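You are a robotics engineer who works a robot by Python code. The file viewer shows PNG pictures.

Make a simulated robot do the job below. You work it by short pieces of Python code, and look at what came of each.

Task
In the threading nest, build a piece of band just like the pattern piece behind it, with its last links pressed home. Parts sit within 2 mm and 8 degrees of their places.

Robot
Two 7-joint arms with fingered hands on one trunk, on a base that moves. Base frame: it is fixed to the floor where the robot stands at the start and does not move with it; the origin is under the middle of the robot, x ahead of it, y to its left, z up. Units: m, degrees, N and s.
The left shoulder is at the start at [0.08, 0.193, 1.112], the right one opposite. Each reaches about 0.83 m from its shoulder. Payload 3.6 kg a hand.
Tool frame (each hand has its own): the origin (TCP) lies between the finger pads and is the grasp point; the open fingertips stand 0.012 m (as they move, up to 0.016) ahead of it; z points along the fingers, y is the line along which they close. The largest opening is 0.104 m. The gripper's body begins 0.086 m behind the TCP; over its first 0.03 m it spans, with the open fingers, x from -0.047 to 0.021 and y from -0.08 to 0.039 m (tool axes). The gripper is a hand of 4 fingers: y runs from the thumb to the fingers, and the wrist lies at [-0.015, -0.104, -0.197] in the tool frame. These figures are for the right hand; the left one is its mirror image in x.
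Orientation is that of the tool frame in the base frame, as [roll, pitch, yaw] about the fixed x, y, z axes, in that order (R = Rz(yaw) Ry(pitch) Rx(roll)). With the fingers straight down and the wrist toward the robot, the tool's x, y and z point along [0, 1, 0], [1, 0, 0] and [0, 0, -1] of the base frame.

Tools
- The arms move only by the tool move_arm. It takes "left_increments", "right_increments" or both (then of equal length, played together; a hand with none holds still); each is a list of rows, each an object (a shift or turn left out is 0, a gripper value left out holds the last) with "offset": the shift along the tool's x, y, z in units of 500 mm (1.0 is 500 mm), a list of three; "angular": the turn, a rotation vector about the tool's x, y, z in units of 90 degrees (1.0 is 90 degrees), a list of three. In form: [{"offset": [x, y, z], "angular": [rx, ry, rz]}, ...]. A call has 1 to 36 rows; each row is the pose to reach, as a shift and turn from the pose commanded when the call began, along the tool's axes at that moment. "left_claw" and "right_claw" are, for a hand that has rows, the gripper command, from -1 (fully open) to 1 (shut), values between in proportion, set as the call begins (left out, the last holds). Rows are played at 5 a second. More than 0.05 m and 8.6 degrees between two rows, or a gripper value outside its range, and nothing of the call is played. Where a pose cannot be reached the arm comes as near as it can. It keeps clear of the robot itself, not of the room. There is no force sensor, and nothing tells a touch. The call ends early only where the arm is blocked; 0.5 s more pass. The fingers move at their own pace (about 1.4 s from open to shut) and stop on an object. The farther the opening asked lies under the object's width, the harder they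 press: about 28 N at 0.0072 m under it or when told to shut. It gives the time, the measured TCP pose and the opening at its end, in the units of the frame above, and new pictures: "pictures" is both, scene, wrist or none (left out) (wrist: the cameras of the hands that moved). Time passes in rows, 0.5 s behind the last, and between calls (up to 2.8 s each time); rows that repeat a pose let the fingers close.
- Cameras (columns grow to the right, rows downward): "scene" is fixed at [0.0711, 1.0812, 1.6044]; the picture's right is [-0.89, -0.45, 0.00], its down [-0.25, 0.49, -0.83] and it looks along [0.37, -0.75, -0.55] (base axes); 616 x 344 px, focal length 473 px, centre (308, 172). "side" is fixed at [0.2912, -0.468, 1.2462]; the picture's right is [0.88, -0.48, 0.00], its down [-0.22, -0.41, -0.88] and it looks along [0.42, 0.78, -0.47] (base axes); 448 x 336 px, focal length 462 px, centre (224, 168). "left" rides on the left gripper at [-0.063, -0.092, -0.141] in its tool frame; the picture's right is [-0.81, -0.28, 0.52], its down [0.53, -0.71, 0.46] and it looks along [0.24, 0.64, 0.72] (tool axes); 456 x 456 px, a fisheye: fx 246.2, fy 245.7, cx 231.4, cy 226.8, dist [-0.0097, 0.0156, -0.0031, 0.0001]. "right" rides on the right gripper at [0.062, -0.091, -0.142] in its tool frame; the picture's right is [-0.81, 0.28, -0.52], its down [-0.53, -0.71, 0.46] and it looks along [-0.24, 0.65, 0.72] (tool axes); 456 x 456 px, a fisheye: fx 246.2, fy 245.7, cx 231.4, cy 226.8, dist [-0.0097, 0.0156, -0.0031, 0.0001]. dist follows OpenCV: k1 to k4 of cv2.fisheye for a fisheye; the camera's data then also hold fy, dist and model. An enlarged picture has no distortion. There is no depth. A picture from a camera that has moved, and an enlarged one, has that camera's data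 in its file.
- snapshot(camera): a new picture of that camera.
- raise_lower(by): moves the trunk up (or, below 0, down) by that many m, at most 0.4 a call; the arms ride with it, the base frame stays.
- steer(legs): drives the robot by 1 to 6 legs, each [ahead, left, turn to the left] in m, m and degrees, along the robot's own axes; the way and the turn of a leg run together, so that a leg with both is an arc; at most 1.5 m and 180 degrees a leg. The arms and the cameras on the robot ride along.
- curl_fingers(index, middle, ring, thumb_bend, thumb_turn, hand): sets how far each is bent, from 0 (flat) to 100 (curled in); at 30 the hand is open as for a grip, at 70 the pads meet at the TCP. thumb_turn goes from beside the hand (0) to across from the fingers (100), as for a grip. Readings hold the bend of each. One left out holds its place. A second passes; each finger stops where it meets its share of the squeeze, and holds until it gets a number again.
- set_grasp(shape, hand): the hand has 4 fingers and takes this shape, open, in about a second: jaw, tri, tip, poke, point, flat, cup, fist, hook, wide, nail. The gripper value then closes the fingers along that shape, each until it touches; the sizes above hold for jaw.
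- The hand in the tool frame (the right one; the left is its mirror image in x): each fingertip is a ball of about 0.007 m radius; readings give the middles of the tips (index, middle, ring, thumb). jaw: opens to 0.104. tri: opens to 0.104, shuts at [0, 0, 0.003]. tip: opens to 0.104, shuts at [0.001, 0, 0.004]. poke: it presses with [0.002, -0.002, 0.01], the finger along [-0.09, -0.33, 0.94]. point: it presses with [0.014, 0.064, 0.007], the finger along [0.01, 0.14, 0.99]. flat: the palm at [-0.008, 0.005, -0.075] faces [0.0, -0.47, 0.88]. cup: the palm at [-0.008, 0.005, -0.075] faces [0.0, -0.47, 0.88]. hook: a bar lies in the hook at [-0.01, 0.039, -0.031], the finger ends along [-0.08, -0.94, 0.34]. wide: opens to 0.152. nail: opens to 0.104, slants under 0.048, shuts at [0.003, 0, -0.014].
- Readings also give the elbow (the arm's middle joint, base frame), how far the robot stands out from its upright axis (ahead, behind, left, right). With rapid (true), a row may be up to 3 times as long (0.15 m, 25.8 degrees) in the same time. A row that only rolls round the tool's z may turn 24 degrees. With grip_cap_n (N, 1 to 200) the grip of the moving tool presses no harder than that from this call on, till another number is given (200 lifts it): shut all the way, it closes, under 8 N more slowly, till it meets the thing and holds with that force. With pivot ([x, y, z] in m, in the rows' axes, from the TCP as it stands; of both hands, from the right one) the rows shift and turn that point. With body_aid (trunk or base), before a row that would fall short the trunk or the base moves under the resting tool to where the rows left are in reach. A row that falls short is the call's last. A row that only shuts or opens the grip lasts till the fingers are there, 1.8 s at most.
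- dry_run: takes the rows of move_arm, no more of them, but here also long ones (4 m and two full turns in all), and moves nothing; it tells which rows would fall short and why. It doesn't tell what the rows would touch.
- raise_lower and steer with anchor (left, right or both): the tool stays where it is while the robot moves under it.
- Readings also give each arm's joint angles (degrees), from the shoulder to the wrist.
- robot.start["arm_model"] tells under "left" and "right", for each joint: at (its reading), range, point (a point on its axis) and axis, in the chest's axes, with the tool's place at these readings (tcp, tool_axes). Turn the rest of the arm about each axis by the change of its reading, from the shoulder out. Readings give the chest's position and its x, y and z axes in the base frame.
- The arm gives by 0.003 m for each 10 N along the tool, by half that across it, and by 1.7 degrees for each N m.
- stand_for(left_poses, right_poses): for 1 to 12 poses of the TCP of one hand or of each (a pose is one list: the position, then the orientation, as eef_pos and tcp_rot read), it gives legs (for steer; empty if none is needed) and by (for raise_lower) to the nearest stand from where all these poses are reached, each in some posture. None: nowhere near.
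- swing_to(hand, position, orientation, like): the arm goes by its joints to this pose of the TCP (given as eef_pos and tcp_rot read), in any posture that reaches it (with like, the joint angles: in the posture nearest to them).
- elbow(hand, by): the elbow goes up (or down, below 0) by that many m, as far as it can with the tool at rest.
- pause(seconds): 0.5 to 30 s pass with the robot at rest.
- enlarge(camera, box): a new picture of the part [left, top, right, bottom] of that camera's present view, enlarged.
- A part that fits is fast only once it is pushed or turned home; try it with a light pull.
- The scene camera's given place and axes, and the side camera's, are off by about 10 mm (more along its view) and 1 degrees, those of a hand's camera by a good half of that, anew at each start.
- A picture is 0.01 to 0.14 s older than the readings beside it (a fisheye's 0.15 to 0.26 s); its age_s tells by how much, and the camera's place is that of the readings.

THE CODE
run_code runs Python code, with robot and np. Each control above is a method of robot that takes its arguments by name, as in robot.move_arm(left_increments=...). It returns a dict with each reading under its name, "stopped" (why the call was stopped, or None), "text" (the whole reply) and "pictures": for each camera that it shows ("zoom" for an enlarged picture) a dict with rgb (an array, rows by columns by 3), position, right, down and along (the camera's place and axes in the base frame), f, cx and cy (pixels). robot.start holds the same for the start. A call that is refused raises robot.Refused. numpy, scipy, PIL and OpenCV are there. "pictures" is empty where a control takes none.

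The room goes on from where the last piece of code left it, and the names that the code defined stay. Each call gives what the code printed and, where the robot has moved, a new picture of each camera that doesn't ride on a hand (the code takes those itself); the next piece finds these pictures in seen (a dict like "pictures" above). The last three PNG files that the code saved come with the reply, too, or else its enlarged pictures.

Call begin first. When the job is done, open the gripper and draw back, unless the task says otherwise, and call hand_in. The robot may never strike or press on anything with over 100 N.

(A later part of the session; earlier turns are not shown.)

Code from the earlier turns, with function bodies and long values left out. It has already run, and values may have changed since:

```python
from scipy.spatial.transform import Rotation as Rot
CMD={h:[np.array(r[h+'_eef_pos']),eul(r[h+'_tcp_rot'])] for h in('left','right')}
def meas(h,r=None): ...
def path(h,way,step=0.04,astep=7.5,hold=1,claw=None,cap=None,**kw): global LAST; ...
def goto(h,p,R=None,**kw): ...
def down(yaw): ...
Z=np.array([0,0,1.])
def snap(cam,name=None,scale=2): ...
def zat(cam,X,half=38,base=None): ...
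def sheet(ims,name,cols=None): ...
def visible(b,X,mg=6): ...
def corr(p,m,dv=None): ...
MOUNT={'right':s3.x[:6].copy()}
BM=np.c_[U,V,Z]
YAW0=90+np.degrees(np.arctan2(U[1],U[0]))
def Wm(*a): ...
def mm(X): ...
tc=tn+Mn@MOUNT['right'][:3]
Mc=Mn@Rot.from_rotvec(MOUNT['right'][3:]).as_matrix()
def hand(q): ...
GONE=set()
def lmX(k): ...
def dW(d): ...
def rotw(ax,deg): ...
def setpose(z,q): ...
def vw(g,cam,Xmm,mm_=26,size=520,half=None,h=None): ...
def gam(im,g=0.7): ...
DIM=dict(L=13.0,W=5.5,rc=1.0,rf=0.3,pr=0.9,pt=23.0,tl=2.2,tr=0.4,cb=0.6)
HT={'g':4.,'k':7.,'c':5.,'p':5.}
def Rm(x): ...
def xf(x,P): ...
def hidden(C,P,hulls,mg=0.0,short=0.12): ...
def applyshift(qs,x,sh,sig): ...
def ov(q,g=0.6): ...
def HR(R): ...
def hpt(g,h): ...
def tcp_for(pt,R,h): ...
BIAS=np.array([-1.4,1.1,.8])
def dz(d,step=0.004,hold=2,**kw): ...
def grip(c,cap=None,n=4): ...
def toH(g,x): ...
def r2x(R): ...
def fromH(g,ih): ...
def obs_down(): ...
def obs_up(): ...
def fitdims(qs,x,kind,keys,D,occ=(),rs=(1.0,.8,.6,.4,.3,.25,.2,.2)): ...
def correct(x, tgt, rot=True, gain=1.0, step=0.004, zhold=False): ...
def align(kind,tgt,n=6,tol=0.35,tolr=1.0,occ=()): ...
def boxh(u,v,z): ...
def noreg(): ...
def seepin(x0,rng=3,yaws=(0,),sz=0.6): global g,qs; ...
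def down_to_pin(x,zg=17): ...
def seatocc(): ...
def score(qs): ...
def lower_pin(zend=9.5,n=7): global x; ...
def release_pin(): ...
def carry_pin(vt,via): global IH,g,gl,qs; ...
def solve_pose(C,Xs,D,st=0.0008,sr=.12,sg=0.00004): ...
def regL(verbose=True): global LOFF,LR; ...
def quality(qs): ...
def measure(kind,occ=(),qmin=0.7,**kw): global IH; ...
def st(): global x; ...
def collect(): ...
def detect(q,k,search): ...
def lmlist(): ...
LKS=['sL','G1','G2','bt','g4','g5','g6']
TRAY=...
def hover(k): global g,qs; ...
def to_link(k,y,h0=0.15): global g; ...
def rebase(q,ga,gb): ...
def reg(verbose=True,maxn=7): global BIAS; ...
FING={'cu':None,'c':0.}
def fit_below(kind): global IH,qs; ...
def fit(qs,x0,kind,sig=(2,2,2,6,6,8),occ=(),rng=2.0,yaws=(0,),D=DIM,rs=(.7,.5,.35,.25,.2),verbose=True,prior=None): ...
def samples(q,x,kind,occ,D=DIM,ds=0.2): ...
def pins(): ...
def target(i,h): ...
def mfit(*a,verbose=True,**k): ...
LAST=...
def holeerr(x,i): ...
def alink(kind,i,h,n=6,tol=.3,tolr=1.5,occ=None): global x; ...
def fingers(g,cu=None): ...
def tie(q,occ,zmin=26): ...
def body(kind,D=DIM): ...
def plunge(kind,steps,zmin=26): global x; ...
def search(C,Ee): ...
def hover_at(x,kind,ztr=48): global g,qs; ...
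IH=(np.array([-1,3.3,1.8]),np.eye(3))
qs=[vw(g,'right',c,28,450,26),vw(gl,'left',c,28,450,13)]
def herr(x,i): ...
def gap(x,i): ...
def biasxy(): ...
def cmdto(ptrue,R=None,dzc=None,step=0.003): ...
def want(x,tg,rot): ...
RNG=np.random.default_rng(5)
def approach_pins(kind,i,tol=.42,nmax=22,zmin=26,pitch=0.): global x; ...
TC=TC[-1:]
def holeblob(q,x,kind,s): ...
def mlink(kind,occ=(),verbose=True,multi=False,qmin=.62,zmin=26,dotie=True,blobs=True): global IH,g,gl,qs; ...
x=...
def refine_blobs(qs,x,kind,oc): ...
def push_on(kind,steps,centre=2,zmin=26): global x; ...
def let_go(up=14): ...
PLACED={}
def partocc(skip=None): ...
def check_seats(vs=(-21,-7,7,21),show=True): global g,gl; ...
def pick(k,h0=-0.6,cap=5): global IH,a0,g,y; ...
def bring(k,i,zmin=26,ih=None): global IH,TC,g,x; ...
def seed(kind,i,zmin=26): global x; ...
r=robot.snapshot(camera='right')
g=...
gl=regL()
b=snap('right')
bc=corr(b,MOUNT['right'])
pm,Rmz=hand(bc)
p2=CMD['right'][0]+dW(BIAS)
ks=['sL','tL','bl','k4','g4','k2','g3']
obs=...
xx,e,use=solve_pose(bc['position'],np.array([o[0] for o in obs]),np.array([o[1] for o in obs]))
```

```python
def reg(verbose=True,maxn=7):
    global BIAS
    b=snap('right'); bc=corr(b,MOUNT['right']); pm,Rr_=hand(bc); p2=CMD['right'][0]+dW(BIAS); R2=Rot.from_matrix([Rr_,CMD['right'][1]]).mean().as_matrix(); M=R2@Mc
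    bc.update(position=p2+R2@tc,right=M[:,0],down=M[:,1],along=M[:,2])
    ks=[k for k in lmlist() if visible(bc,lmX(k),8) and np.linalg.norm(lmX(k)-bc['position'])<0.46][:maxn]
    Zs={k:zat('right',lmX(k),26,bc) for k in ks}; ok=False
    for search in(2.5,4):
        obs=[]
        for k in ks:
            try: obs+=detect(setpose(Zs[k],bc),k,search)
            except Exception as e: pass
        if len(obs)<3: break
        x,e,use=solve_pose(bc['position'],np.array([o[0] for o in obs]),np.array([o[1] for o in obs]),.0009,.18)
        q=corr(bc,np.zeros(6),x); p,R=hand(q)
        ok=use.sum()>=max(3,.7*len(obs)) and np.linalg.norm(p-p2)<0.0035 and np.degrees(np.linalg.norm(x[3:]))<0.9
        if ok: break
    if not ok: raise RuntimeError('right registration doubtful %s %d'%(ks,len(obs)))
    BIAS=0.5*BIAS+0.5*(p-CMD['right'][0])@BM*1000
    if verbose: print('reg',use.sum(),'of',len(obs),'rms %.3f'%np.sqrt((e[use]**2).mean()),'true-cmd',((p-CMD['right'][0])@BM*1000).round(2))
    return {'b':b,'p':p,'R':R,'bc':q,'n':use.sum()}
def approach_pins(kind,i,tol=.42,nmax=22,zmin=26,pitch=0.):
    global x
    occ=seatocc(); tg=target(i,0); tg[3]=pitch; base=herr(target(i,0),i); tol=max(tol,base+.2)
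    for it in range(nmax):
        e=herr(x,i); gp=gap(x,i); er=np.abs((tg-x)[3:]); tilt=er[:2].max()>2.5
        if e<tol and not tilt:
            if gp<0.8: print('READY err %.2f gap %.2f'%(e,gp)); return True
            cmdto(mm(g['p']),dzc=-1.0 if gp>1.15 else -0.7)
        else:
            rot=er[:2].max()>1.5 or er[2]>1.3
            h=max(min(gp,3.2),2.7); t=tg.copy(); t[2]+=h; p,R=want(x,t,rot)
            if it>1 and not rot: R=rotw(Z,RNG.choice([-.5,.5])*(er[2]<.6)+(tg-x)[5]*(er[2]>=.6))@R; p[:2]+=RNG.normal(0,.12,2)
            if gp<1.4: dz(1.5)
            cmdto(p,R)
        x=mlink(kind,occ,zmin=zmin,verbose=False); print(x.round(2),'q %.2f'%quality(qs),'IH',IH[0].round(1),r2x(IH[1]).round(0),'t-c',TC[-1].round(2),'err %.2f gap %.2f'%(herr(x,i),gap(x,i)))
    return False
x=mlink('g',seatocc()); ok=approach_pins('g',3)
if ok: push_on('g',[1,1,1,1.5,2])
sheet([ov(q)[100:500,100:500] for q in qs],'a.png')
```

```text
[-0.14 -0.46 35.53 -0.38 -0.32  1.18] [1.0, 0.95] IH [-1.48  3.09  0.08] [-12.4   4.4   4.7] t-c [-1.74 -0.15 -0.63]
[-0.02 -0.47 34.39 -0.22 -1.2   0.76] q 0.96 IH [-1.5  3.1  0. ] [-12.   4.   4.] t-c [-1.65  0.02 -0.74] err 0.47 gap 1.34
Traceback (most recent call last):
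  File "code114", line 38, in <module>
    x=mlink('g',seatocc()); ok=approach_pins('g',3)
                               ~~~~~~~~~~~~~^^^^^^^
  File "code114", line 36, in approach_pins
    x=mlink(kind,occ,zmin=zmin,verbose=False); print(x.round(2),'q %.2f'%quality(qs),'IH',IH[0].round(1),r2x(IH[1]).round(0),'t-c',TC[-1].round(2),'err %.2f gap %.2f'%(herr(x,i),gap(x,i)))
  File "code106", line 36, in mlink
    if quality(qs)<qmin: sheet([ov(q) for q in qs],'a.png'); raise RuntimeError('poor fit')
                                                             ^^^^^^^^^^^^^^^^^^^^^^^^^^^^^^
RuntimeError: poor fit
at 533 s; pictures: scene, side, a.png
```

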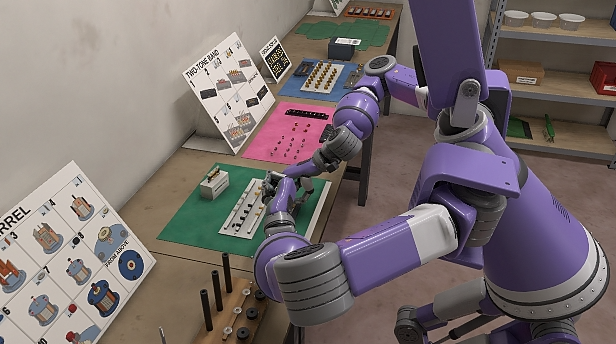

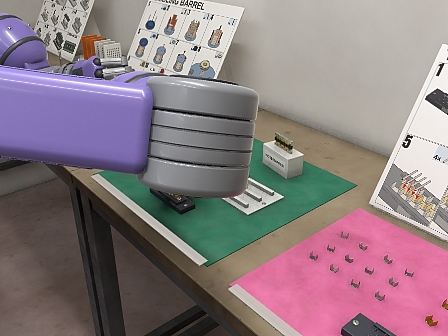

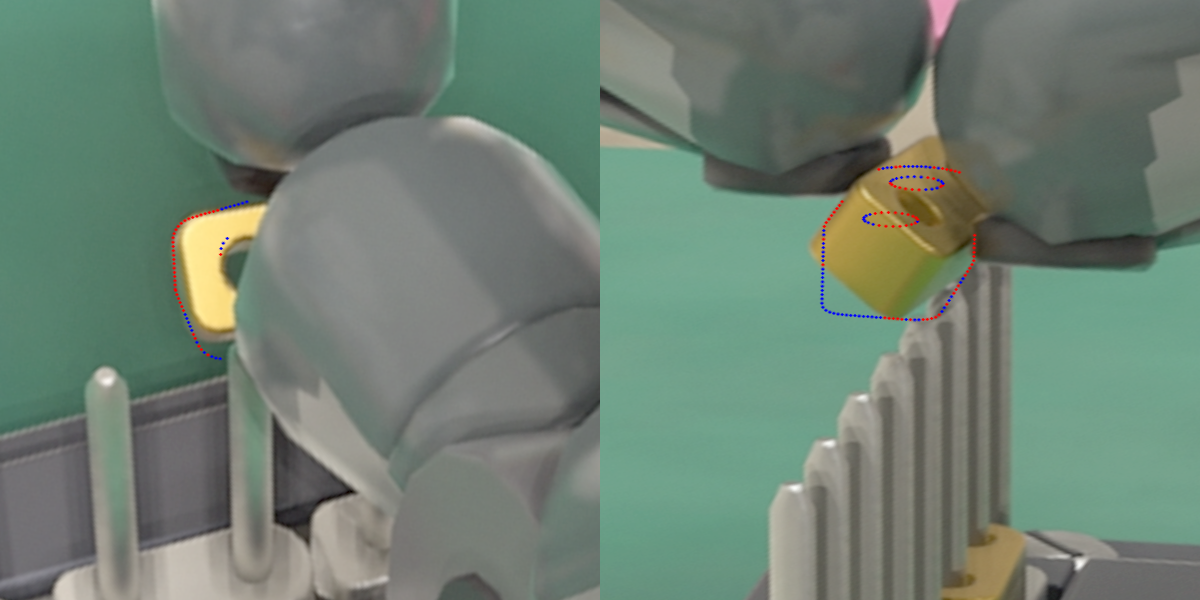

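```python
goto('right',CMD['right'][0]+dW([0,0,3]),step=0.002,hold=2,cap=2); print(LAST['right_fingertips'],LAST['right_gripper_width'])
g=reg(); gl=regL(False); c=hpt(g,IH[0])+[0,0,2]; qs=[vw(g,'right',c,28,450,26),vw(gl,'left',c,28,450,15)]
sheet([gam(q['rgb']) for q in qs],'a.png')
```

```text
[[0.0041, 0.0057, -0.0142], [-0.0077, -0.0027, -0.0528], [-0.0244, -0.0061, -0.0609], [0.003, -0.0093, -0.014]] 0.0
reg 12 of 12 rms 0.030 true-cmd [-2.25 -0.14 -1.39]
at 534 s; pictures: scene, side, a.png
```

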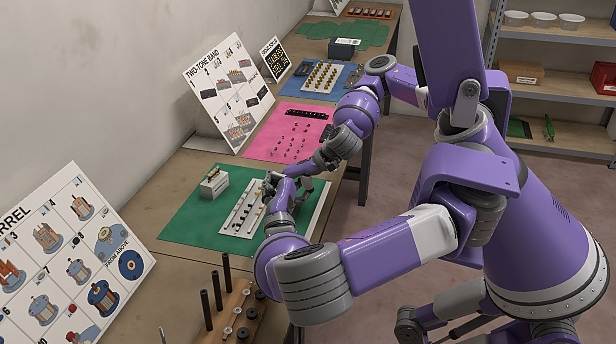

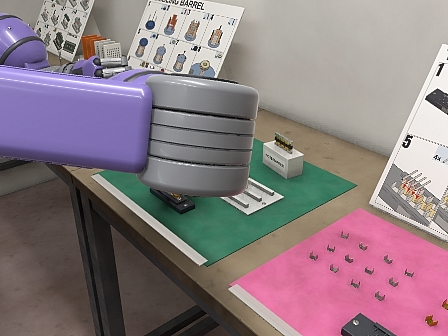

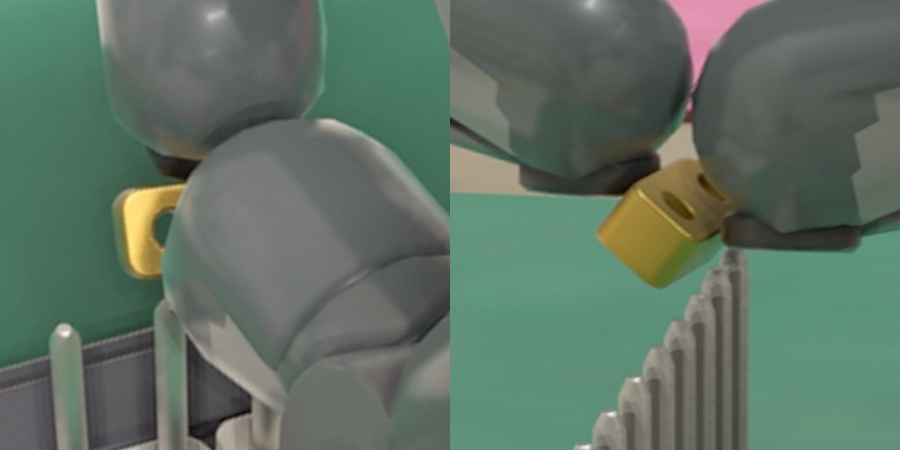

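```python
path('right',[(Wm(26,-12,42),None),(Wm(33,-75,38),None),(Wm(33,-82,8),None),(Wm(33,-82,1.5),None,0.003)],step=0.014,hold=2)
g=reg(); gl=regL(False); c=hpt(g,IH[0])+[0,0,2]; qs=[vw(g,'right',c,28,450,26),vw(gl,'left',c,28,450,13)]; print(mm(g['p']))
sheet([gam(q['rgb']) for q in qs],'a.png')
```

```text
reg 11 of 11 rms 0.068 true-cmd [-2.33 -0.09 -0.62]
[ 30.6745 -82.0882   0.8774]
at 537 s; pictures: scene, side, a.png
```

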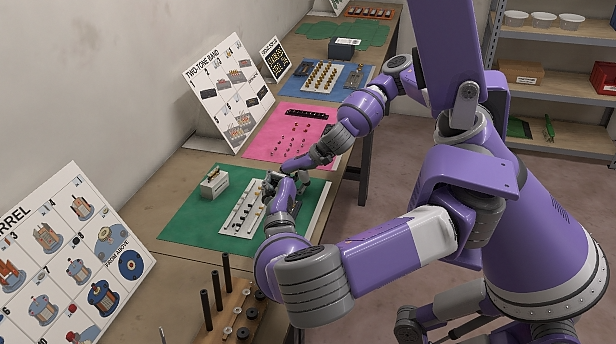

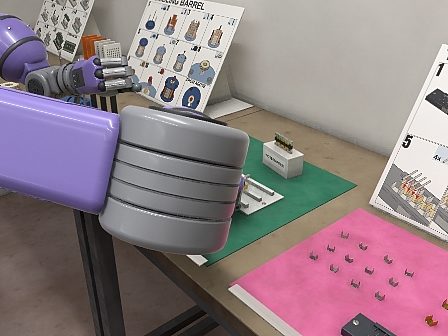

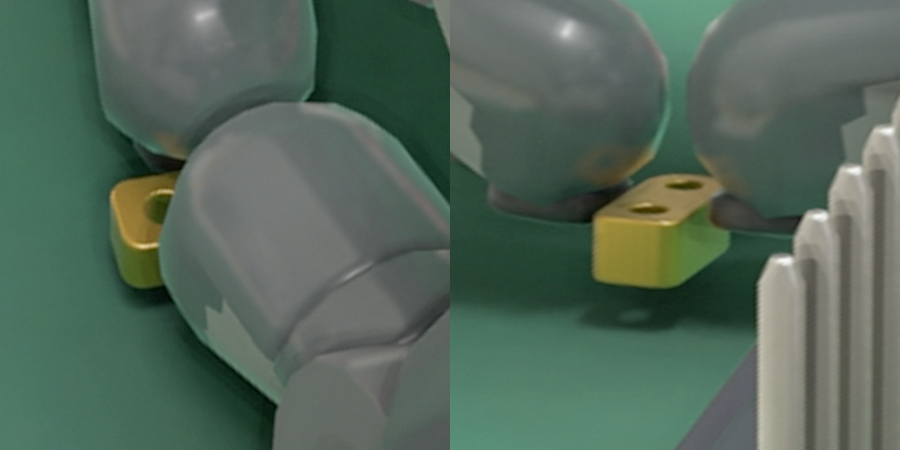

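```python
dz(-2); grip(0.85,2,4); dz(10,step=0.004); FING['cu']=None
goto('right',Wm(36,-84,18),down(YAW0),step=0.006,astep=4,hold=2)
def find_on_mat(y0,kind='g',yaws=(-10,-5,0,5,10),rng=3):
    global g,gl,qs
    g=reg(False); qs=[vw(g,'right',y0[:3]+[0,0,2],30,600,28)]
    return fit(qs,y0,kind,sig=(2,2,.05,.1,.1,8),occ=fingers(g),rng=rng,yaws=yaws,rs=(.6,.45,.35,.25,.2))
y=find_on_mat(np.array([29,-79,-1.6,0,0,0.])); a0=ov(qs[0])[100:500,100:500]
assert quality(qs)>.8
e=to_link('g2',y,h0=-0.6); grip(1.0,2,10); dz(3,step=0.0015)
IH=(np.array([-1.5,3.2,1.7]),Rm([0,0,0,-4,2,0])); FING.update(cu=8.4,c=-1.5); dz(3,step=0.002)
x=mlink('g',multi=True,dotie=False,qmin=0)
sheet([a0]+[ov(q)[100:500,100:500] for q in qs],'a.png')
```

```text
w 0.0093 [0.0029, 0.0124, -0.0144] [0.0028, -0.0122, -0.0151] [74.0, 93.0, 95.0, 50.0, 100.0]
fit [ 29.53 -78.82  -1.6    0.     0.    -5.12] sd [0.06 0.05 0.05 0.1  0.1  0.86] ['146/147']
 servo err [-0.56 -0.5  -0.11]
 servo err [ 0.41 -0.3  -0.31]
 servo err [ 0.25  0.71 -0.2 ]
 servo err [ 0.38 -0.19 -0.38]
reg 11 of 11 rms 0.056 true-cmd [-1.72  0.71 -0.12]
at link, err [-0.61 -0.4   0.  ]
w 0.0016 [0.0041, 0.0064, -0.0146] [0.0019, -0.0105, -0.0147] [76.0, 95.0, 97.0, 50.0, 100.0]
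[ 27.88 -79.18   2.37  -8.61  -0.74  -5.01] [0.98, 0.84] IH [-2.12  2.29  1.45] [-8.4 -1.6 -0.2] t-c [-1.77  0.77 -0.8 ]
at 551 s; pictures: scene, side, a.png
```

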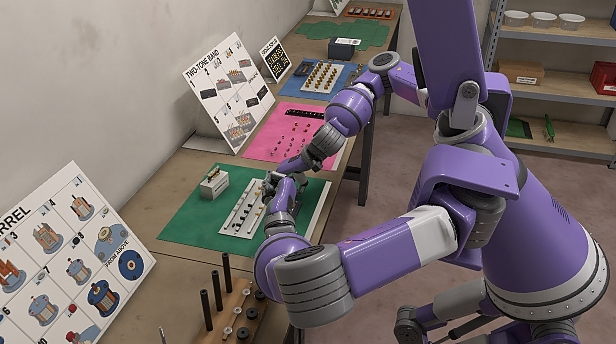

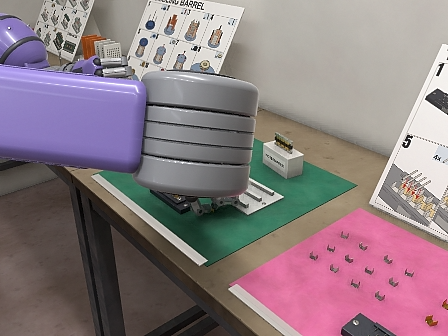

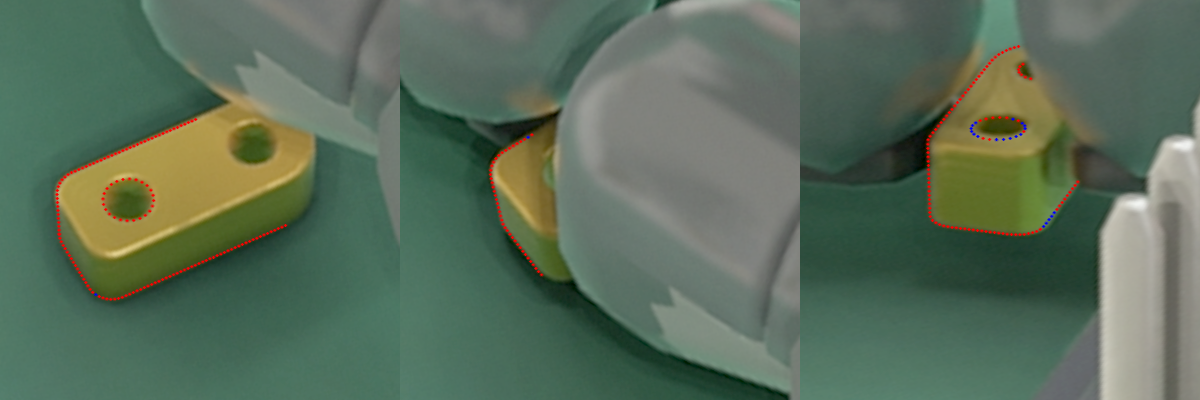

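```python
def stab(n,kind='g'):
    global x
    base=mm(CMD['right'][0]); Rb=CMD['right'][1]
    for i in range(n):
        for j in range(2): goto('right',Wm(base+RNG.uniform([-1,-1,0],[1,1,2.5])),rotw(Z,RNG.uniform(-2,2))@Rb,hold=2)
        x=mlink(kind,dotie=False,qmin=0,verbose=False); print(LAST['time_s'],'q %.2f'%quality(qs),IH[0].round(2),r2x(IH[1]).round(1),LAST['right_fingertips'][0],LAST['right_fingertips'][3])
        if quality(qs)<.55: break
stab(16); sheet([ov(q)[100:500,100:500] for q in qs],'a.png')
```

```text
552.6 q 0.78 [-1.67  2.1   1.19] [-7.9 -1.7  5.3] [0.0039, 0.0063, -0.0133] [0.0015, -0.011, -0.0149]
554.0 q 0.76 [-2.14  2.14  1.31] [-9.  -0.9  2.3] [0.0039, 0.0063, -0.0133] [0.0015, -0.011, -0.0149]
555.4 q 0.71 [-1.88  2.12  1.25] [-8.5 -1.5  5.4] [0.0039, 0.0063, -0.0133] [0.0015, -0.011, -0.0149]
556.8 q 0.69 [-1.92  2.11  1.22] [-8.8 -1.7  5.3] [0.0039, 0.0063, -0.0133] [0.0015, -0.011, -0.0149]
558.2 q 0.80 [-2.21  2.14  1.36] [-10.   -1.    1.9] [0.0039, 0.0063, -0.0133] [0.0015, -0.011, -0.0149]
559.6 q 0.80 [-2.15  2.11  1.13] [-9.1 -1.7  5.9] [0.0039, 0.0063, -0.0133] [0.0015, -0.011, -0.0149]
561.1 q 0.63 [-1.97  2.1   1.28] [-9.5 -1.8  5.7] [0.0039, 0.0063, -0.0133] [0.0015, -0.011, -0.0149]
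562.5 q 0.88 [-1.81  2.03  1.16] [-9.6 -1.4  5.5] [0.0039, 0.0063, -0.0133] [0.0015, -0.011, -0.0149]
563.9 q 0.72 [-2.23  2.06  1.14] [-10.5  -0.8   2.6] [0.0039, 0.0063, -0.0133] [0.0015, -0.011, -0.0149]
565.3 q 0.81 [-2.17  2.08  1.36] [-11.   -1.3   1.8] [0.0039, 0.0063, -0.0133] [0.0015, -0.011, -0.0149]
566.7 q 0.72 [-1.8   1.94  0.88] [-10.   -2.5   6.3] [0.0039, 0.0063, -0.0133] [0.0015, -0.011, -0.0149]
568.2 q 0.81 [-2.24  2.1   1.39] [-11.1  -1.4   2.3] [0.0039, 0.0063, -0.0133] [0.0015, -0.011, -0.0149]
569.7 q 0.74 [-2.33  2.08  1.32] [-11.4  -0.8   1.9] [0.0039, 0.0063, -0.0133] [0.0015, -0.011, -0.0149]
571.1 q 0.86 [-2.21  2.03  1.26] [-11.7  -0.8   1.9] [0.0039, 0.0063, -0.0133] [0.0015, -0.011, -0.0149]
572.5 q 0.68 [-1.9   2.01  1.14] [-10.6  -2.1   6. ] [0.0039, 0.0063, -0.0133] [0.0015, -0.011, -0.0149]
573.9 q 0.70 [-1.83  1.96  1.04] [-10.7  -1.9   6.1] [0.0039, 0.0063, -0.0133] [0.0015, -0.011, -0.0149]
at 574 s; pictures: scene, side, a.png
```

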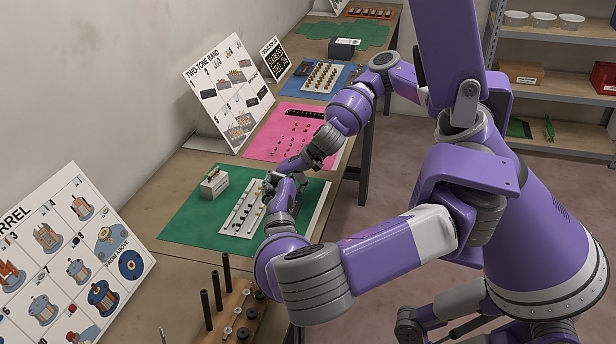

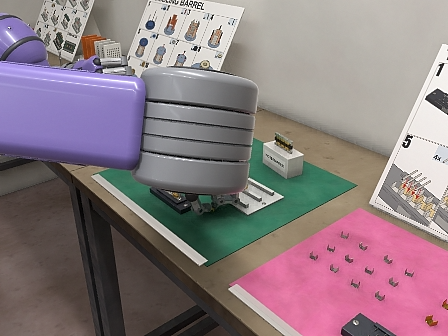

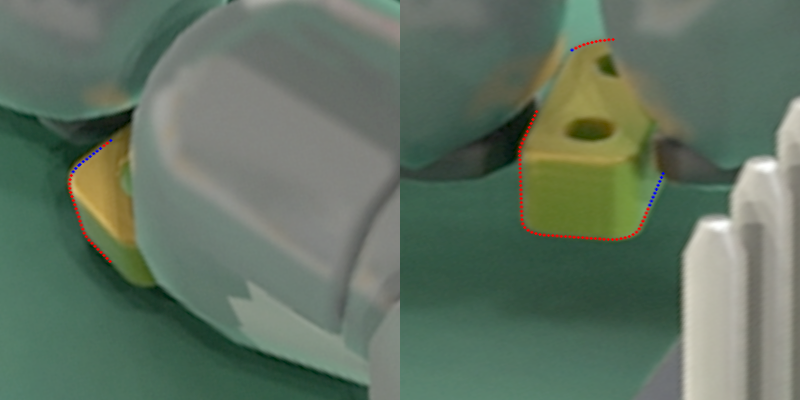

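```python
_refine=refine_blobs
def refine_blobs(qs,x,kind,oc):
    P=xf(x,[[a,-3.5,HT[kind]] for a in(-1.3,1.3)])
    if hidden(mm(qs[1]['position']),P,oc,0,.3).any(): return x
    return _refine(qs,x,kind,oc)
def thread(kind,i,zmin=26,steps=(1,1,1,1.5,2),**kw):
    ok=approach_pins(kind,i,zmin=zmin,**kw)
    if ok: ok=push_on(kind,steps,zmin=zmin)
    sheet([ov(q)[100:500,100:500] for q in qs],'a.png'); return ok
dz(12,step=0.005); bring('g2',3,ih=(np.array([-2.2,2.05,1.25]),Rm([0,0,0,-11.7,-1,2]))); seed('g',3); ok=thread('g',3)
```

```text
[-0.55 -1.13 42.29 -0.65  0.11  2.91] [1.0, 0.92] IH [-2.4   2.15  1.7 ] [-12.3  -1.    5. ] t-c [-2.12 -0.97 -1.21]
[ 0.43 -0.22 40.39 -0.15 -1.25 -0.03] [1.0, 0.89] IH [-2.28  2.12  1.59] [-12.4  -2.2   4.7] t-c [-1.87 -0.65 -1.24]
[ 0.16  0.48 40.07  0.09 -0.55 -0.03] [1.0, 0.87] IH [-2.26  2.13  1.64] [-12.3  -2.5   4.7] t-c [-1.28 -0.47 -0.44]
[ 0.19  0.46 38.14 -0.04 -0.2  -0.17] [1.0, 0.89] IH [-2.23  2.1   1.48] [-12.3  -2.7   4.6] t-c [-1.34 -0.07 -0.6 ]
[ 0.03  0.43 36.86 -0.07  0.12 -0.06] q 0.87 IH [-2.3  2.1  1.5] [-12.  -2.   5.] t-c [-1.35  0.1  -0.26] err 0.77 gap 3.82
[-0.02  0.54 36.75 -0.14 -0.17 -0.73] q 0.87 IH [-2.3  2.1  1.6] [-12.  -3.   4.] t-c [-1.36  0.29 -0.35] err 0.86 gap 3.70
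[-0.13  0.55 35.62 -0.1   0.2   0.61] q 0.89 IH [-2.3  2.1  1.6] [-12.  -2.   4.] t-c [-1.73  0.32 -1.31] err 0.84 gap 2.58
[ 0.01  0.38 35.73 -0.17  0.02 -0.06] q 0.89 IH [-2.3  2.1  1.6] [-12.  -2.   4.] t-c [-1.56  0.28 -0.76] err 0.71 gap 2.69
[ 0.14  0.08 35.7  -0.17 -0.24 -0.66] q 0.88 IH [-2.3  2.1  1.6] [-12.  -3.   4.] t-c [-1.07  0.07 -0.81] err 0.57 gap 2.66
[ 0.01  0.29 35.75 -0.1  -0.43  0.52] q 0.90 IH [-2.2  2.1  1.6] [-12.  -3.   5.] t-c [-1.52  0.35 -0.78] err 0.62 gap 2.71
[ 0.21 -0.44 35.69 -0.15  0.29 -0.27] q 0.89 IH [-2.3  2.1  1.5] [-13.  -2.   4.] t-c [-0.95 -0.27 -0.69] err 0.56 gap 2.64
[-0.93 -0.64 35.68 -0.19  0.37 -0.89] q 0.86 IH [-2.3  2.1  1.6] [-13.  -2.   4.] t-c [-1.89 -0.49 -0.9 ] err 0.92 gap 2.63
[ 0.17 -0.26 35.57 -0.17 -0.03  0.4 ] q 0.88 IH [-2.2  2.1  1.5] [-12.  -3.   4.] t-c [-1.17 -0.12 -0.78] err 0.48 gap 2.53
[-0.59 -0.25 35.56 -0.15  0.47  0.52] q 0.86 IH [-2.3  2.1  1.5] [-13.  -2.   4.] t-c [-1.54 -0.1  -0.94] err 0.36 gap 2.52
[-1.52 -0.51 34.58 -0.11  0.28  0.82] q 0.88 IH [-2.3  2.1  1.5] [-12.  -2.   4.] t-c [-2.37 -0.26 -0.94] err 1.33 gap 1.54
[-0.87 -0.22 35.38 -0.15  0.17  0.28] q 0.84 IH [-2.3  2.1  1.6] [-13.  -2.   4.] t-c [-2.15 -0.04 -1.36] err 0.64 gap 2.33
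[-0.13 -0.54 35.53 -0.31  1.43  1.26] q 0.72 IH [-2.1  2.1  1.5] [-13.  -1.   5.] t-c [-1.9  -0.47 -1.12] err 0.50 gap 2.48
[-0.77 -0.48 35.7  -0.15  0.47 -0.86] q 0.89 IH [-2.2  2.1  1.5] [-13.  -2.   4.] t-c [-1.96 -0.61 -0.94] err 0.70 gap 2.66
[-0.85 -0.3  35.57 -0.23  0.51  0.29] q 0.88 IH [-2.3  2.1  1.5] [-13.  -2.   4.] t-c [-1.9  -0.18 -1.18] err 0.62 gap 2.52
[-0.76 -0.52 35.59 -0.22  0.22  0.81] q 0.85 IH [-2.2  2.1  1.5] [-13.  -2.   4.] t-c [-2.22 -0.7  -1.1 ] err 0.64 gap 2.54
[ 0.37 -0.15 35.7  -0.18  0.12  0.4 ] q 0.85 IH [-2.2  2.1  1.5] [-13.  -2.   4.] t-c [-1.21 -0.31 -1.09] err 0.64 gap 2.66
[ 0.15  0.87 35.58 -0.2   0.27 -0.59] q 0.91 IH [-2.4  2.1  1.6] [-13.  -2.   4.] t-c [-1.43  0.39 -1.34] err 1.23 gap 2.54
[-0.01  0.83 35.68 -0.23  0.38  0.18] q 0.91 IH [-2.3  2.1  1.5] [-13.  -2.   4.] t-c [-1.58  0.51 -1.11] err 1.14 gap 2.63
[ 0.44 -0.11 35.84 -0.35  0.13 -0.4 ] q 0.91 IH [-2.3  2.1  1.6] [-13.  -2.   4.] t-c [-1.    0.02 -1.15] err 0.74 gap 2.78
[ 0.18  0.63 35.75 -0.26 -0.18 -0.87] q 0.88 IH [-2.3  2.1  1.5] [-13.  -3.   4.] t-c [-1.37  0.55 -1.13] err 1.04 gap 2.70
[ 0.26 -0.23 35.7  -0.26  0.13  0.11] q 0.90 IH [-2.3  2.1  1.5] [-13.  -2.   4.] t-c [-1.09  0.01 -1.17] err 0.53 gap 2.65
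at 596 s; pictures: scene, side, a.png
```

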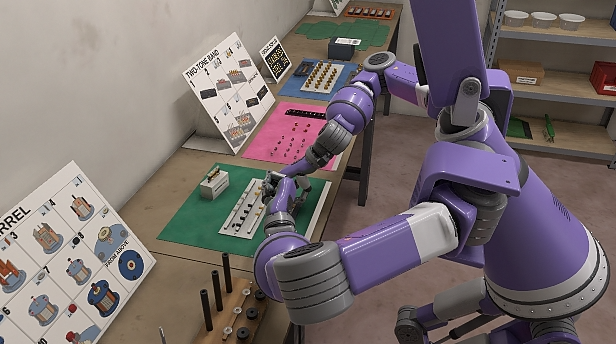

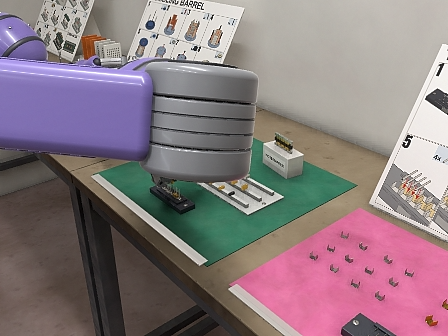

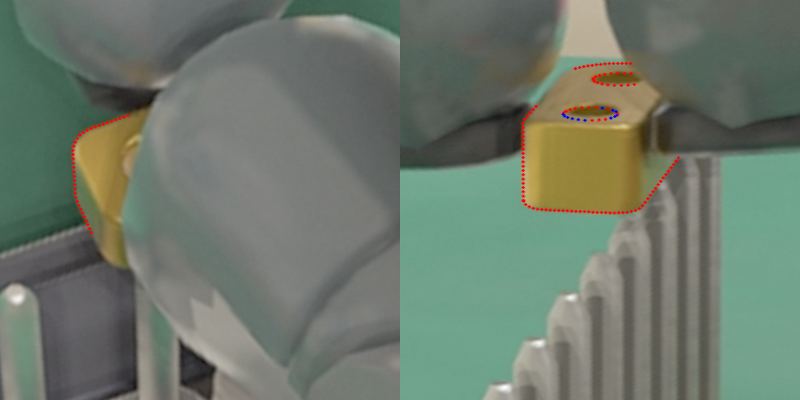

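```python
import inspect
from PIL import Image
Image.new('RGB',(8,8)).save('a.png')
```

```text
at 596 s; pictures: a.png
```

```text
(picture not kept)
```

```python
x=mlink('g',seatocc()); print(holeerr(x,3).round(2), target(3,0).round(2))
ok=thread('g',3,tol=.55,nmax=12); print(ok)
```

```text
[ 0.26 -0.22 35.73 -0.33  0.15  0.07] [1.0, 0.89] IH [-2.28  2.09  1.51] [-12.7  -2.3   4. ] t-c [-1.1   0.02 -1.13]
[[ 0.51 -0.14  2.75]
 [ 0.51  0.06  2.67]] [-0.25 -0.18 33.03  0.    0.    0.1 ]
[ 0.31 -0.27 35.8  -0.41  0.26 -0.01] q 0.89 IH [-2.3  2.1  1.5] [-13.  -2.   4.] t-c [-1.45 -0.06 -0.09] err 0.59 gap 2.74
[ 0.26 -0.08 35.73 -0.33  0.28  0.04] q 0.89 IH [-2.3  2.1  1.5] [-13.  -2.   4.] t-c [-0.99  0.07 -0.88] err 0.56 gap 2.67
[ 0.11  0.76 35.82 -0.3  -0.1  -0.37] q 0.87 IH [-2.3  2.1  1.6] [-13.  -3.   4.] t-c [-0.95  0.84 -0.89] err 1.11 gap 2.77
[-0.78 -0.47 35.77 -0.53  0.5   0.02] q 0.90 IH [-2.3  2.1  1.5] [-13.  -2.   4.] t-c [-1.72  0.21 -0.83] err 0.66 gap 2.70
[ 0.32 -0.14 35.9  -0.59  0.31 -0.78] q 0.90 IH [-2.3  2.1  1.5] [-13.  -2.   4.] t-c [-0.98  0.42 -0.58] err 0.64 gap 2.83
[-0.62 -0.21 35.93 -0.65  0.73  0.17] q 0.89 IH [-2.4  2.1  1.6] [-13.  -2.   4.] t-c [-1.28  0.35 -0.78] err 0.39 gap 2.86
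[-0.43 -0.3  34.76 -0.4   0.55  0.51] q 0.89 IH [-2.3  2.1  1.7] [-13.  -2.   4.] t-c [-1.11  0.23 -1.01] err 0.27 gap 1.70
[-0.43 -0.19 33.68 -0.37  0.62  0.43] q 0.88 IH [-2.3  2.1  1.6] [-13.  -2.   4.] t-c [-1.28  0.46 -1.03] err 0.22 gap 0.63
READY err 0.22 gap 0.63
[-0.4  -0.22 32.69 -0.38  0.58  0.65] [1.0, 0.9] IH [-2.29  2.12  1.63] [-12.7  -2.2   4.2] t-c [-1.27  0.29 -1.04]
[-0.42 -0.21 31.62 -0.25  0.31  0.43] [0.97, 0.89] IH [-2.28  2.12  1.59] [-12.6  -2.4   4. ] t-c [-1.31  0.36 -1.07]
[-1.49 -0.1  30.79  0.26  0.3   0.25] [1.0, 0.89] IH [-2.37  2.39  1.78] [-12.   -2.4   3.8] t-c [-2.3   0.23 -1.15]
[-1.46 -0.43 29.67  0.1   0.11  0.97] [0.97, 0.79] IH [-2.35  2.24  1.74] [-12.2  -2.6   4.6] t-c [-2.28  0.04 -0.7 ]
[-0.52 -0.19 27.45 -0.22  0.66  0.39] [0.78, 0.95] IH [-2.28  2.14  1.72] [-12.5  -2.1   3.9] t-c [-1.41  0.37 -0.87]
True
at 606 s; pictures: scene, side, a.png
```

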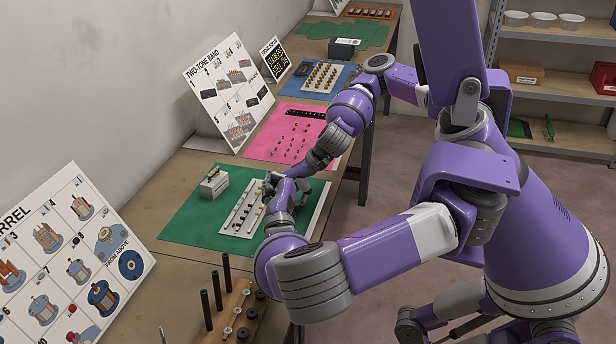

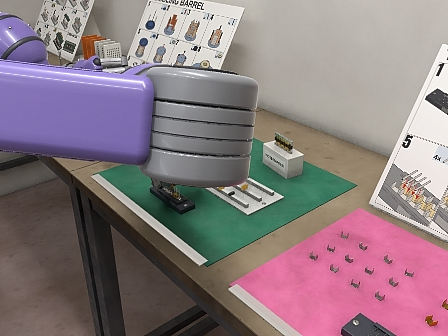

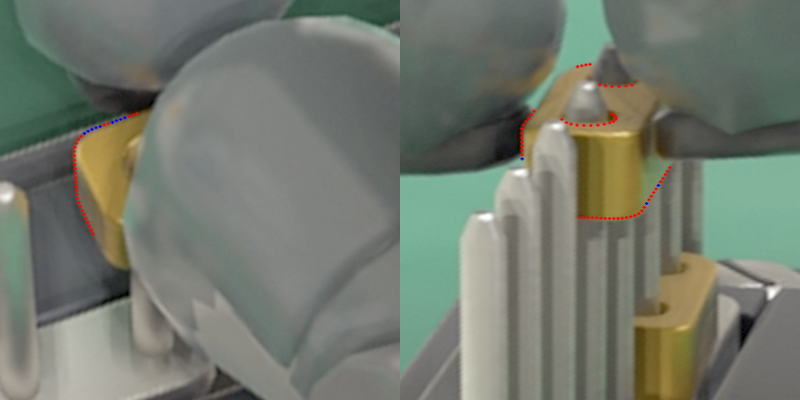

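```python
let_go(); PLACED['g2']=np.array([-.2,-.2,13.6,0,0,0]); check_seats(); print(PLACED)
```

```text
w 0.0063 [0.003, 0.0105, -0.0132] [0.0015, -0.011, -0.0149] [74.0, 93.0, 95.0, 50.0, 100.0]
w 0.0076 [0.003, 0.0105, -0.0132] [0.0015, -0.011, -0.0149] [74.0, 93.0, 95.0, 50.0, 100.0]
fit [ -0.01 -21.16   8.2   -0.18  -0.02   1.15] sd [0.07 0.08 0.09 0.25 0.23 0.35] ['193/199', '135/154']
fit [-0.34 -7.22  8.22  0.13  0.2   0.35] sd [0.11 0.12 0.14 0.36 0.36 0.35] ['145/145', '125/142']
fit [-0.17  6.81  8.32  0.08  0.01 -0.56] sd [0.07 0.06 0.11 0.21 0.23 0.37] ['189/193', '142/161']
fit [-0.28 21.31  8.32 -0.1  -0.03 -0.11] sd [0.05 0.06 0.1  0.21 0.18 0.3 ] ['209/225', '255/275']
spacing [7.   6.82 7.   7.05 7.   7.58 7.  ] u [ 0.05 -0.09 -0.24 -0.28 -0.2  -0.13 -0.3  -0.28]
{'g1': array([ -0.15, -13.8 ,  13.6 ,   0.  ,   0.  ,   0.  ]), 'g2': array([-0.2, -0.2, 13.6,  0. ,  0. ,  0. ])}
at 610 s; pictures: scene, side, a.png
```

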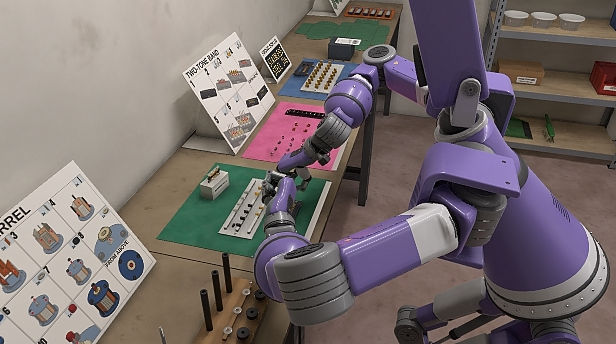

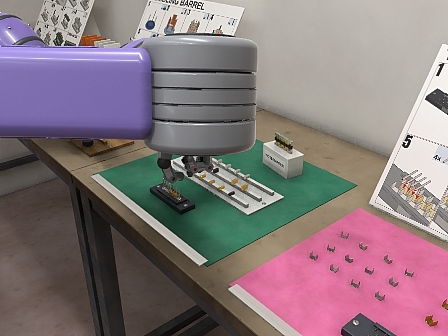

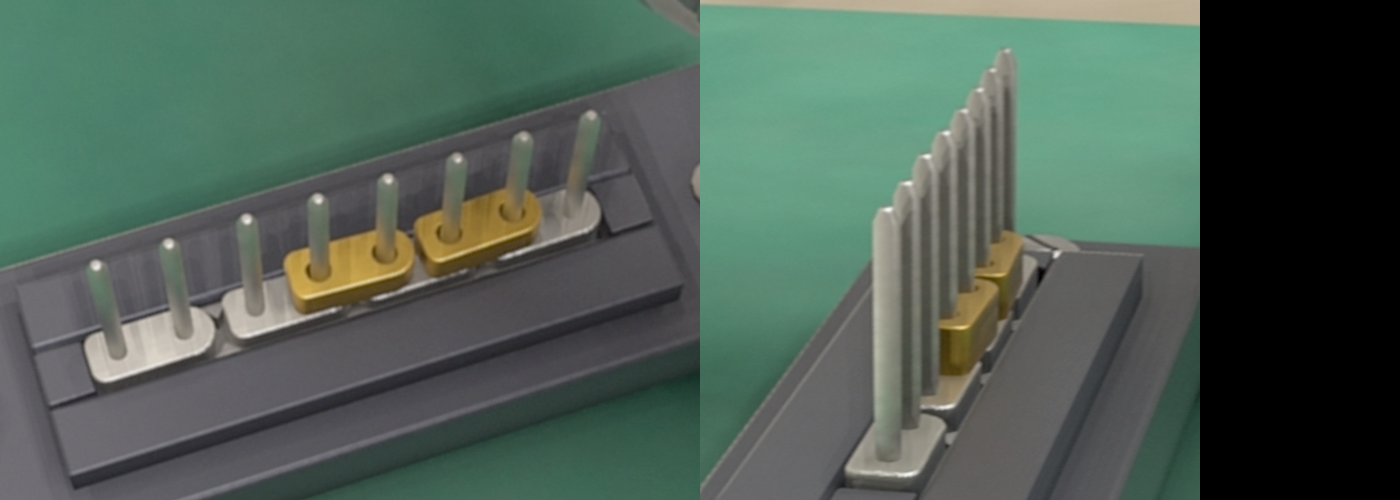

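```python
print(TRAY, DIM, HT, LKS, GONE)
Image.new('RGB',(8,8)).save('a.png')
```

```text
{'g1': array([83.  , 97.9 , 10.27,  0.  ,  0.  , 90.  ]), 'g2': array([83.  , 69.9 , 10.27,  0.  ,  0.  , 90.  ]), 'g3': array([83.  , 41.9 , 10.27,  0.  ,  0.  , 90.  ]), 'g4': array([83.  , 13.9 , 10.27,  0.  ,  0.  , 90.  ]), 'g5': array([ 83.  , -14.1 ,  10.27,   0.  ,   0.  ,  90.  ]), 'g6': array([ 83.  , -42.1 ,  10.27,   0.  ,   0.  ,  90.  ]), 'k1': array([115.  ,  97.9 ,  10.27,   0.  ,   0.  ,  90.  ]), 'k2': array([115.  ,  69.9 ,  10.27,   0.  ,   0.  ,  90.  ]), 'k3': array([115.  ,  41.9 ,  10.27,   0.  ,   0.  ,  90.  ]), 'k4': array([115.  ,  13.9 ,  10.27,   0.  ,   0.  ,  90.  ]), 'c1': array([147.  ,  41.9 ,  10.27,   0.  ,   0.  ,  90.  ]), 'c2': array([147.  ,  13.9 ,  10.27,   0.  ,   0.  ,  90.  ]), 'c3': array([147.  , -14.1 ,  10.27,   0.  ,   0.  ,  90.  ]), 'c4': array([147.  , -42.1 ,  10.27,   0.  ,   0.  ,  90.  ])} {'L': 13.1, 'W': 5.55, 'rc': 1.3, 'rf': 0.18, 'pr': 1.0, 'pt': np.float64(24.687322050109117), 'tl': np.float64(1.3447089064280369), 'tr': np.float64(0.4837361017194413), 'cb': 0.52} {'g': 4.0, 'k': 7.0, 'c': 5.0, 'p': 5.3} ['sL', 'G1', 'G2', 'bt', 'g4', 'g5', 'g6'] {'g2', 'g1'}
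at 610 s; pictures: a.png
```

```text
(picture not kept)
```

```python
pick('g3',cap=2); sheet([a0],'a.png')
```

```text
reg 12 of 12 rms 0.041 true-cmd [-0.9   1.19 -1.25]
fit [83.   41.92 10.27 -0.    0.   90.33] sd [0.06 0.09 0.05 0.1  0.1  1.37] ['110/114']
quality 0.9649122807017544
 servo err [-0.73  0.54  0.33]
 servo err [ 0.42  0.37 -0.03]
 servo err [-0.12  0.19 -0.03]
reg 11 of 12 rms 0.068 true-cmd [-0.99 -0.2  -0.8 ]
at link, err [-0.08  0.3  -0.42]
w 0.0028 [0.0035, 0.0072, -0.014] [0.0037, -0.0095, -0.0162] [75.0, 95.0, 97.0, 50.0, 100.0]
at 623 s; pictures: scene, side, a.png
```

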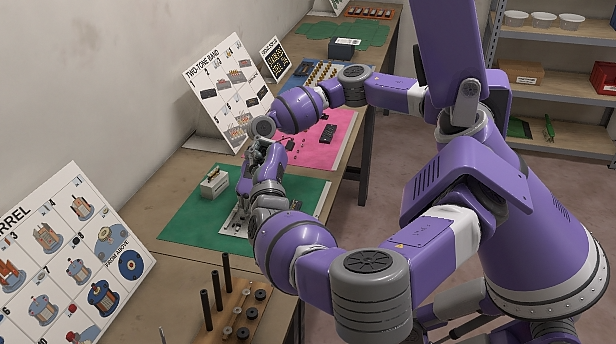

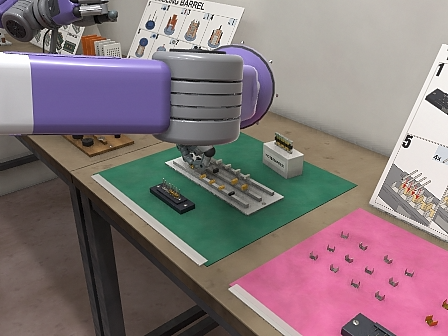

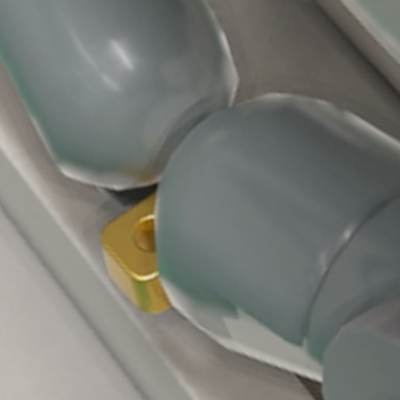

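```python
bring('g3',5); seed('g',5); sheet([ov(q) for q in qs],'a.png')
```

```text
[ 1.11 14.41 41.17 -5.69  0.21  0.15] [1.0, 0.86] IH [-1.05  3.03  0.79] [-12.6   4.1   2.2] t-c [-1.7   0.34 -0.99]
[-0.05 13.13 40.61  0.28 -0.82  2.21] [0.98, 1.0] IH [-1.05  3.06  0.8 ] [-12.3   3.2   3.1] t-c [-1.86 -0.28 -0.91]
[-0.21 13.91 38.52 -0.08 -0.39  1.17] [0.98, 1.0] IH [-0.89  2.96  0.53] [-12.5   3.1   3.1] t-c [-1.62 -0.41 -1.36]
[-0.33 13.92 38.57 -0.22 -0.09  1.23] [0.98, 1.0] IH [-0.92  3.01  0.66] [-12.6   3.    3.2] t-c [-1.81 -0.29 -0.56]
at 634 s; pictures: scene, side, a.png
```

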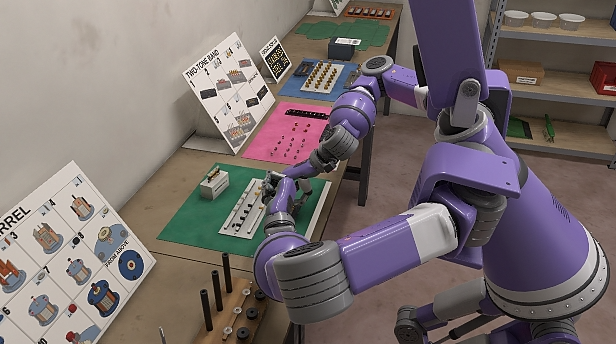

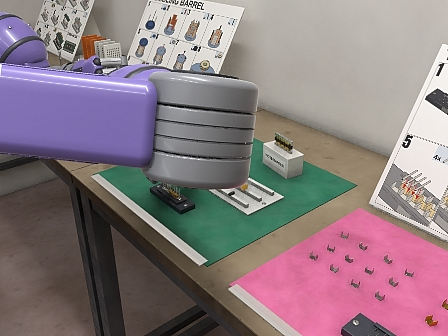

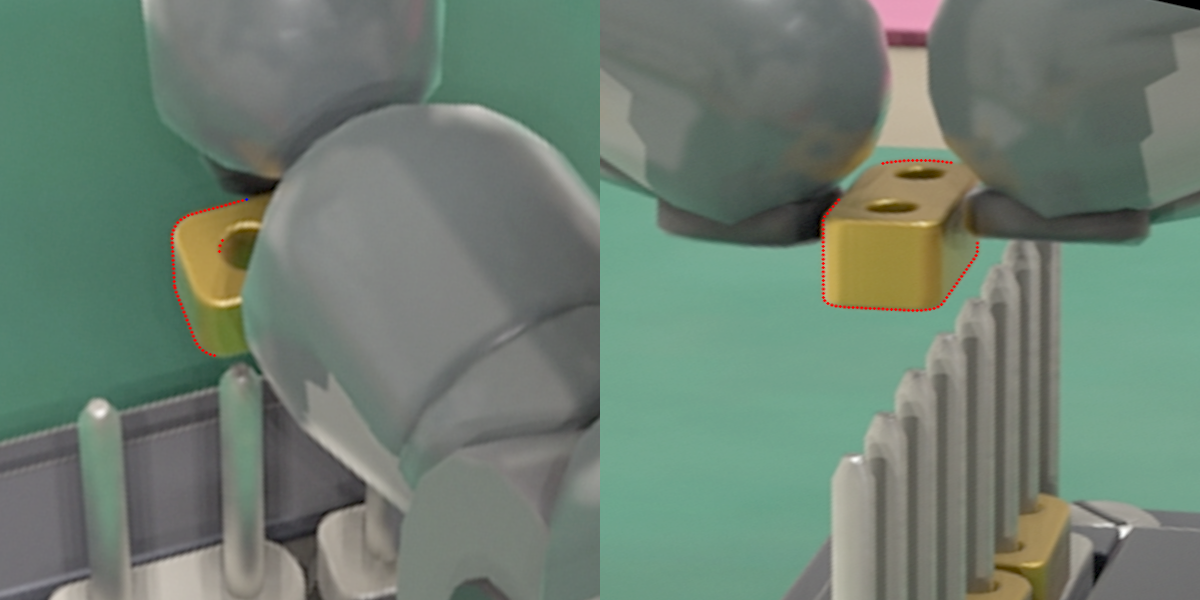

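```python
ok=thread('g',5,tol=.5,nmax=16); print(ok)
```

```text
[-0.18 13.83 37.42 -0.24  0.06  1.2 ] q 0.98 IH [-0.9  3.   0.6] [-13.   3.   3.] t-c [-1.58 -0.17 -0.67] err 0.53 gap 4.40
[-0.16 13.87 36.2  -0.27 -0.15  1.25] q 0.92 IH [-0.9  3.   0.7] [-13.   3.   3.] t-c [-1.67 -0.31 -0.99] err 0.50 gap 3.17
[-0.17 13.84 35.22 -0.2   0.1   1.04] q 0.98 IH [-1.   3.   0.7] [-13.   3.   3.] t-c [-1.66 -0.13 -1.02] err 0.52 gap 2.20
[-0.33 13.99 35.17 -0.2   0.05  1.67] q 0.97 IH [-1.   3.   0.7] [-13.   3.   3.] t-c [-1.94 -0.06 -1.49] err 0.39 gap 2.15
[-0.23 13.83 35.24 -0.23  0.15  1.51] q 0.98 IH [-1.   3.   0.7] [-13.   3.   3.] t-c [-1.64 -0.27 -0.42] err 0.52 gap 2.22
[-0.11 13.59 35.21 -0.29  0.09  1.16] q 0.98 IH [-0.9  3.   0.7] [-13.   3.   3.] t-c [-1.79 -0.66 -1.38] err 0.78 gap 2.18
[-0.39 14.8  35.22 -0.21  0.03  0.71] q 0.97 IH [-1.   3.   0.7] [-13.   3.   3.] t-c [-1.91  0.19 -1.46] err 1.05 gap 2.20
[-0.29 13.81 35.21 -0.21 -0.01  1.09] q 0.98 IH [-0.9  3.   0.7] [-13.   3.   3.] t-c [-2.03 -0.62 -1.53] err 0.55 gap 2.19
[-0.06 13.71 35.26 -0.19 -0.17  0.7 ] q 0.98 IH [-0.9  3.   0.7] [-13.   3.   3.] t-c [-1.79 -0.57 -1.43] err 0.68 gap 2.24
[-0.11 13.84 35.73 -0.23 -0.57  0.61] q 0.91 IH [-0.9  3.   0.8] [-13.   2.   3.] t-c [-1.7  -0.38 -1.14] err 0.53 gap 2.70
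[-0.48 15.02 35.47 -0.22 -0.45  0.64] q 0.93 IH [-1.   3.1  0.8] [-13.   3.   3.] t-c [-2.03  0.32 -1.42] err 1.29 gap 2.45
[-0.24 14.39 36.09 -0.28 -0.46  1.57] q 0.93 IH [-1.   3.1  0.9] [-13.   3.   3.] t-c [-1.8  -0.03 -0.74] err 0.61 gap 3.06
[-0.41 14.92 35.99 -0.2   0.23  1.92] q 0.98 IH [-1.   3.   0.6] [-13.   3.   3.] t-c [-2.01  0.53 -0.93] err 1.16 gap 2.97
[ 0.12 13.56 36.04 -0.36 -0.18  1.68] q 0.95 IH [-0.9  3.   0.7] [-13.   3.   3.] t-c [-1.33 -0.62 -1.04] err 0.86 gap 3.01
[-0.13 14.19 36.05 -0.31  0.04  2.12] q 0.94 IH [-0.9  3.   0.6] [-13.   3.   3.] t-c [-1.36  0.14 -1.13] err 0.44 gap 3.02
[-0.01 13.93 35.09 -0.27  0.26  1.99] q 0.95 IH [-0.9  3.   0.6] [-13.   3.   3.] t-c [-1.57 -0.34 -1.07] err 0.46 gap 2.07
False
at 646 s; pictures: scene, side, a.png
```

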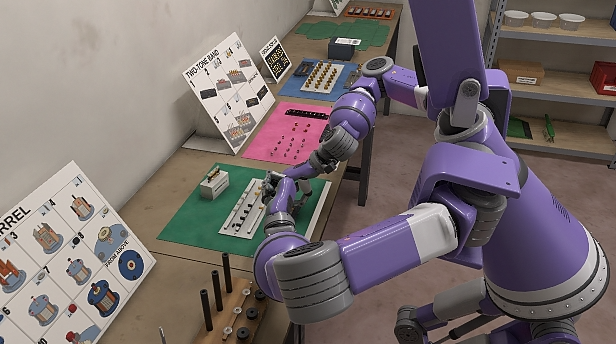

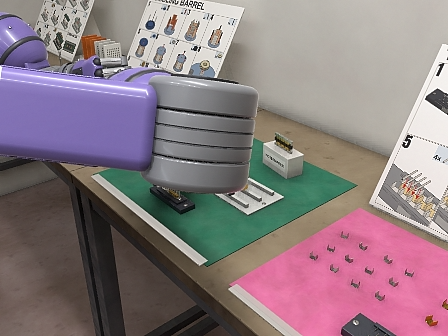

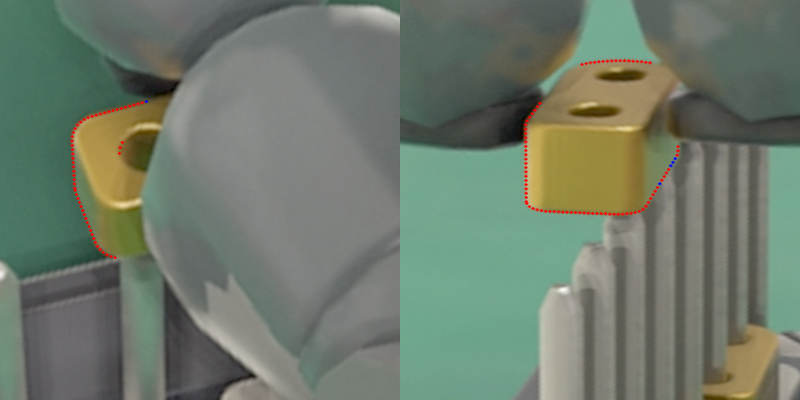

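```python
ok=thread('g',5,tol=.6,nmax=12); print(ok)
```

```text
[ 0.33 14.41 33.81 -0.57 -6.63 -5.59] q 0.90 IH [-0.5  3.4  0.4] [-13.  -4.  -4.] t-c [-1.8  -0.03 -1.25] err 0.96 gap 0.79
[-0.07 13.6  35.7  -0.84 -1.53 10.08] q 0.95 IH [-1.1  2.9  0.3] [-14.  -5.   5.] t-c [-1.06 -0.03 -0.93] err 0.89 gap 2.62
[-0.5  13.94 35.96 -0.39  1.28  0.59] q 0.89 IH [-1.2  2.8  0.3] [-14.  -4.   5.] t-c [-1.73 -0.15 -0.88] err 0.48 gap 2.93
[ 0.17 14.06 34.8  -0.18  1.19  1.13] q 0.97 IH [-1.2  2.8  0.3] [-14.  -4.   5.] t-c [-0.96  0.09 -1.  ] err 0.50 gap 1.78
[ 0.2  14.07 33.68 -0.15  0.82  1.92] q 0.99 IH [-1.1  2.8  0.3] [-14.  -4.   6.] t-c [-1.55 -0.04 -1.1 ] err 0.54 gap 0.66
READY err 0.54 gap 0.66
[ 0.71 14.17 32.85 -0.27  8.81 -0.08] [1.0, 0.85] IH [-0.56  2.99  0.34] [-14.7   3.7   2.9] t-c [-1.5  -0.05 -0.98]
CHECK
False
at 652 s; pictures: scene, side, a.png
```

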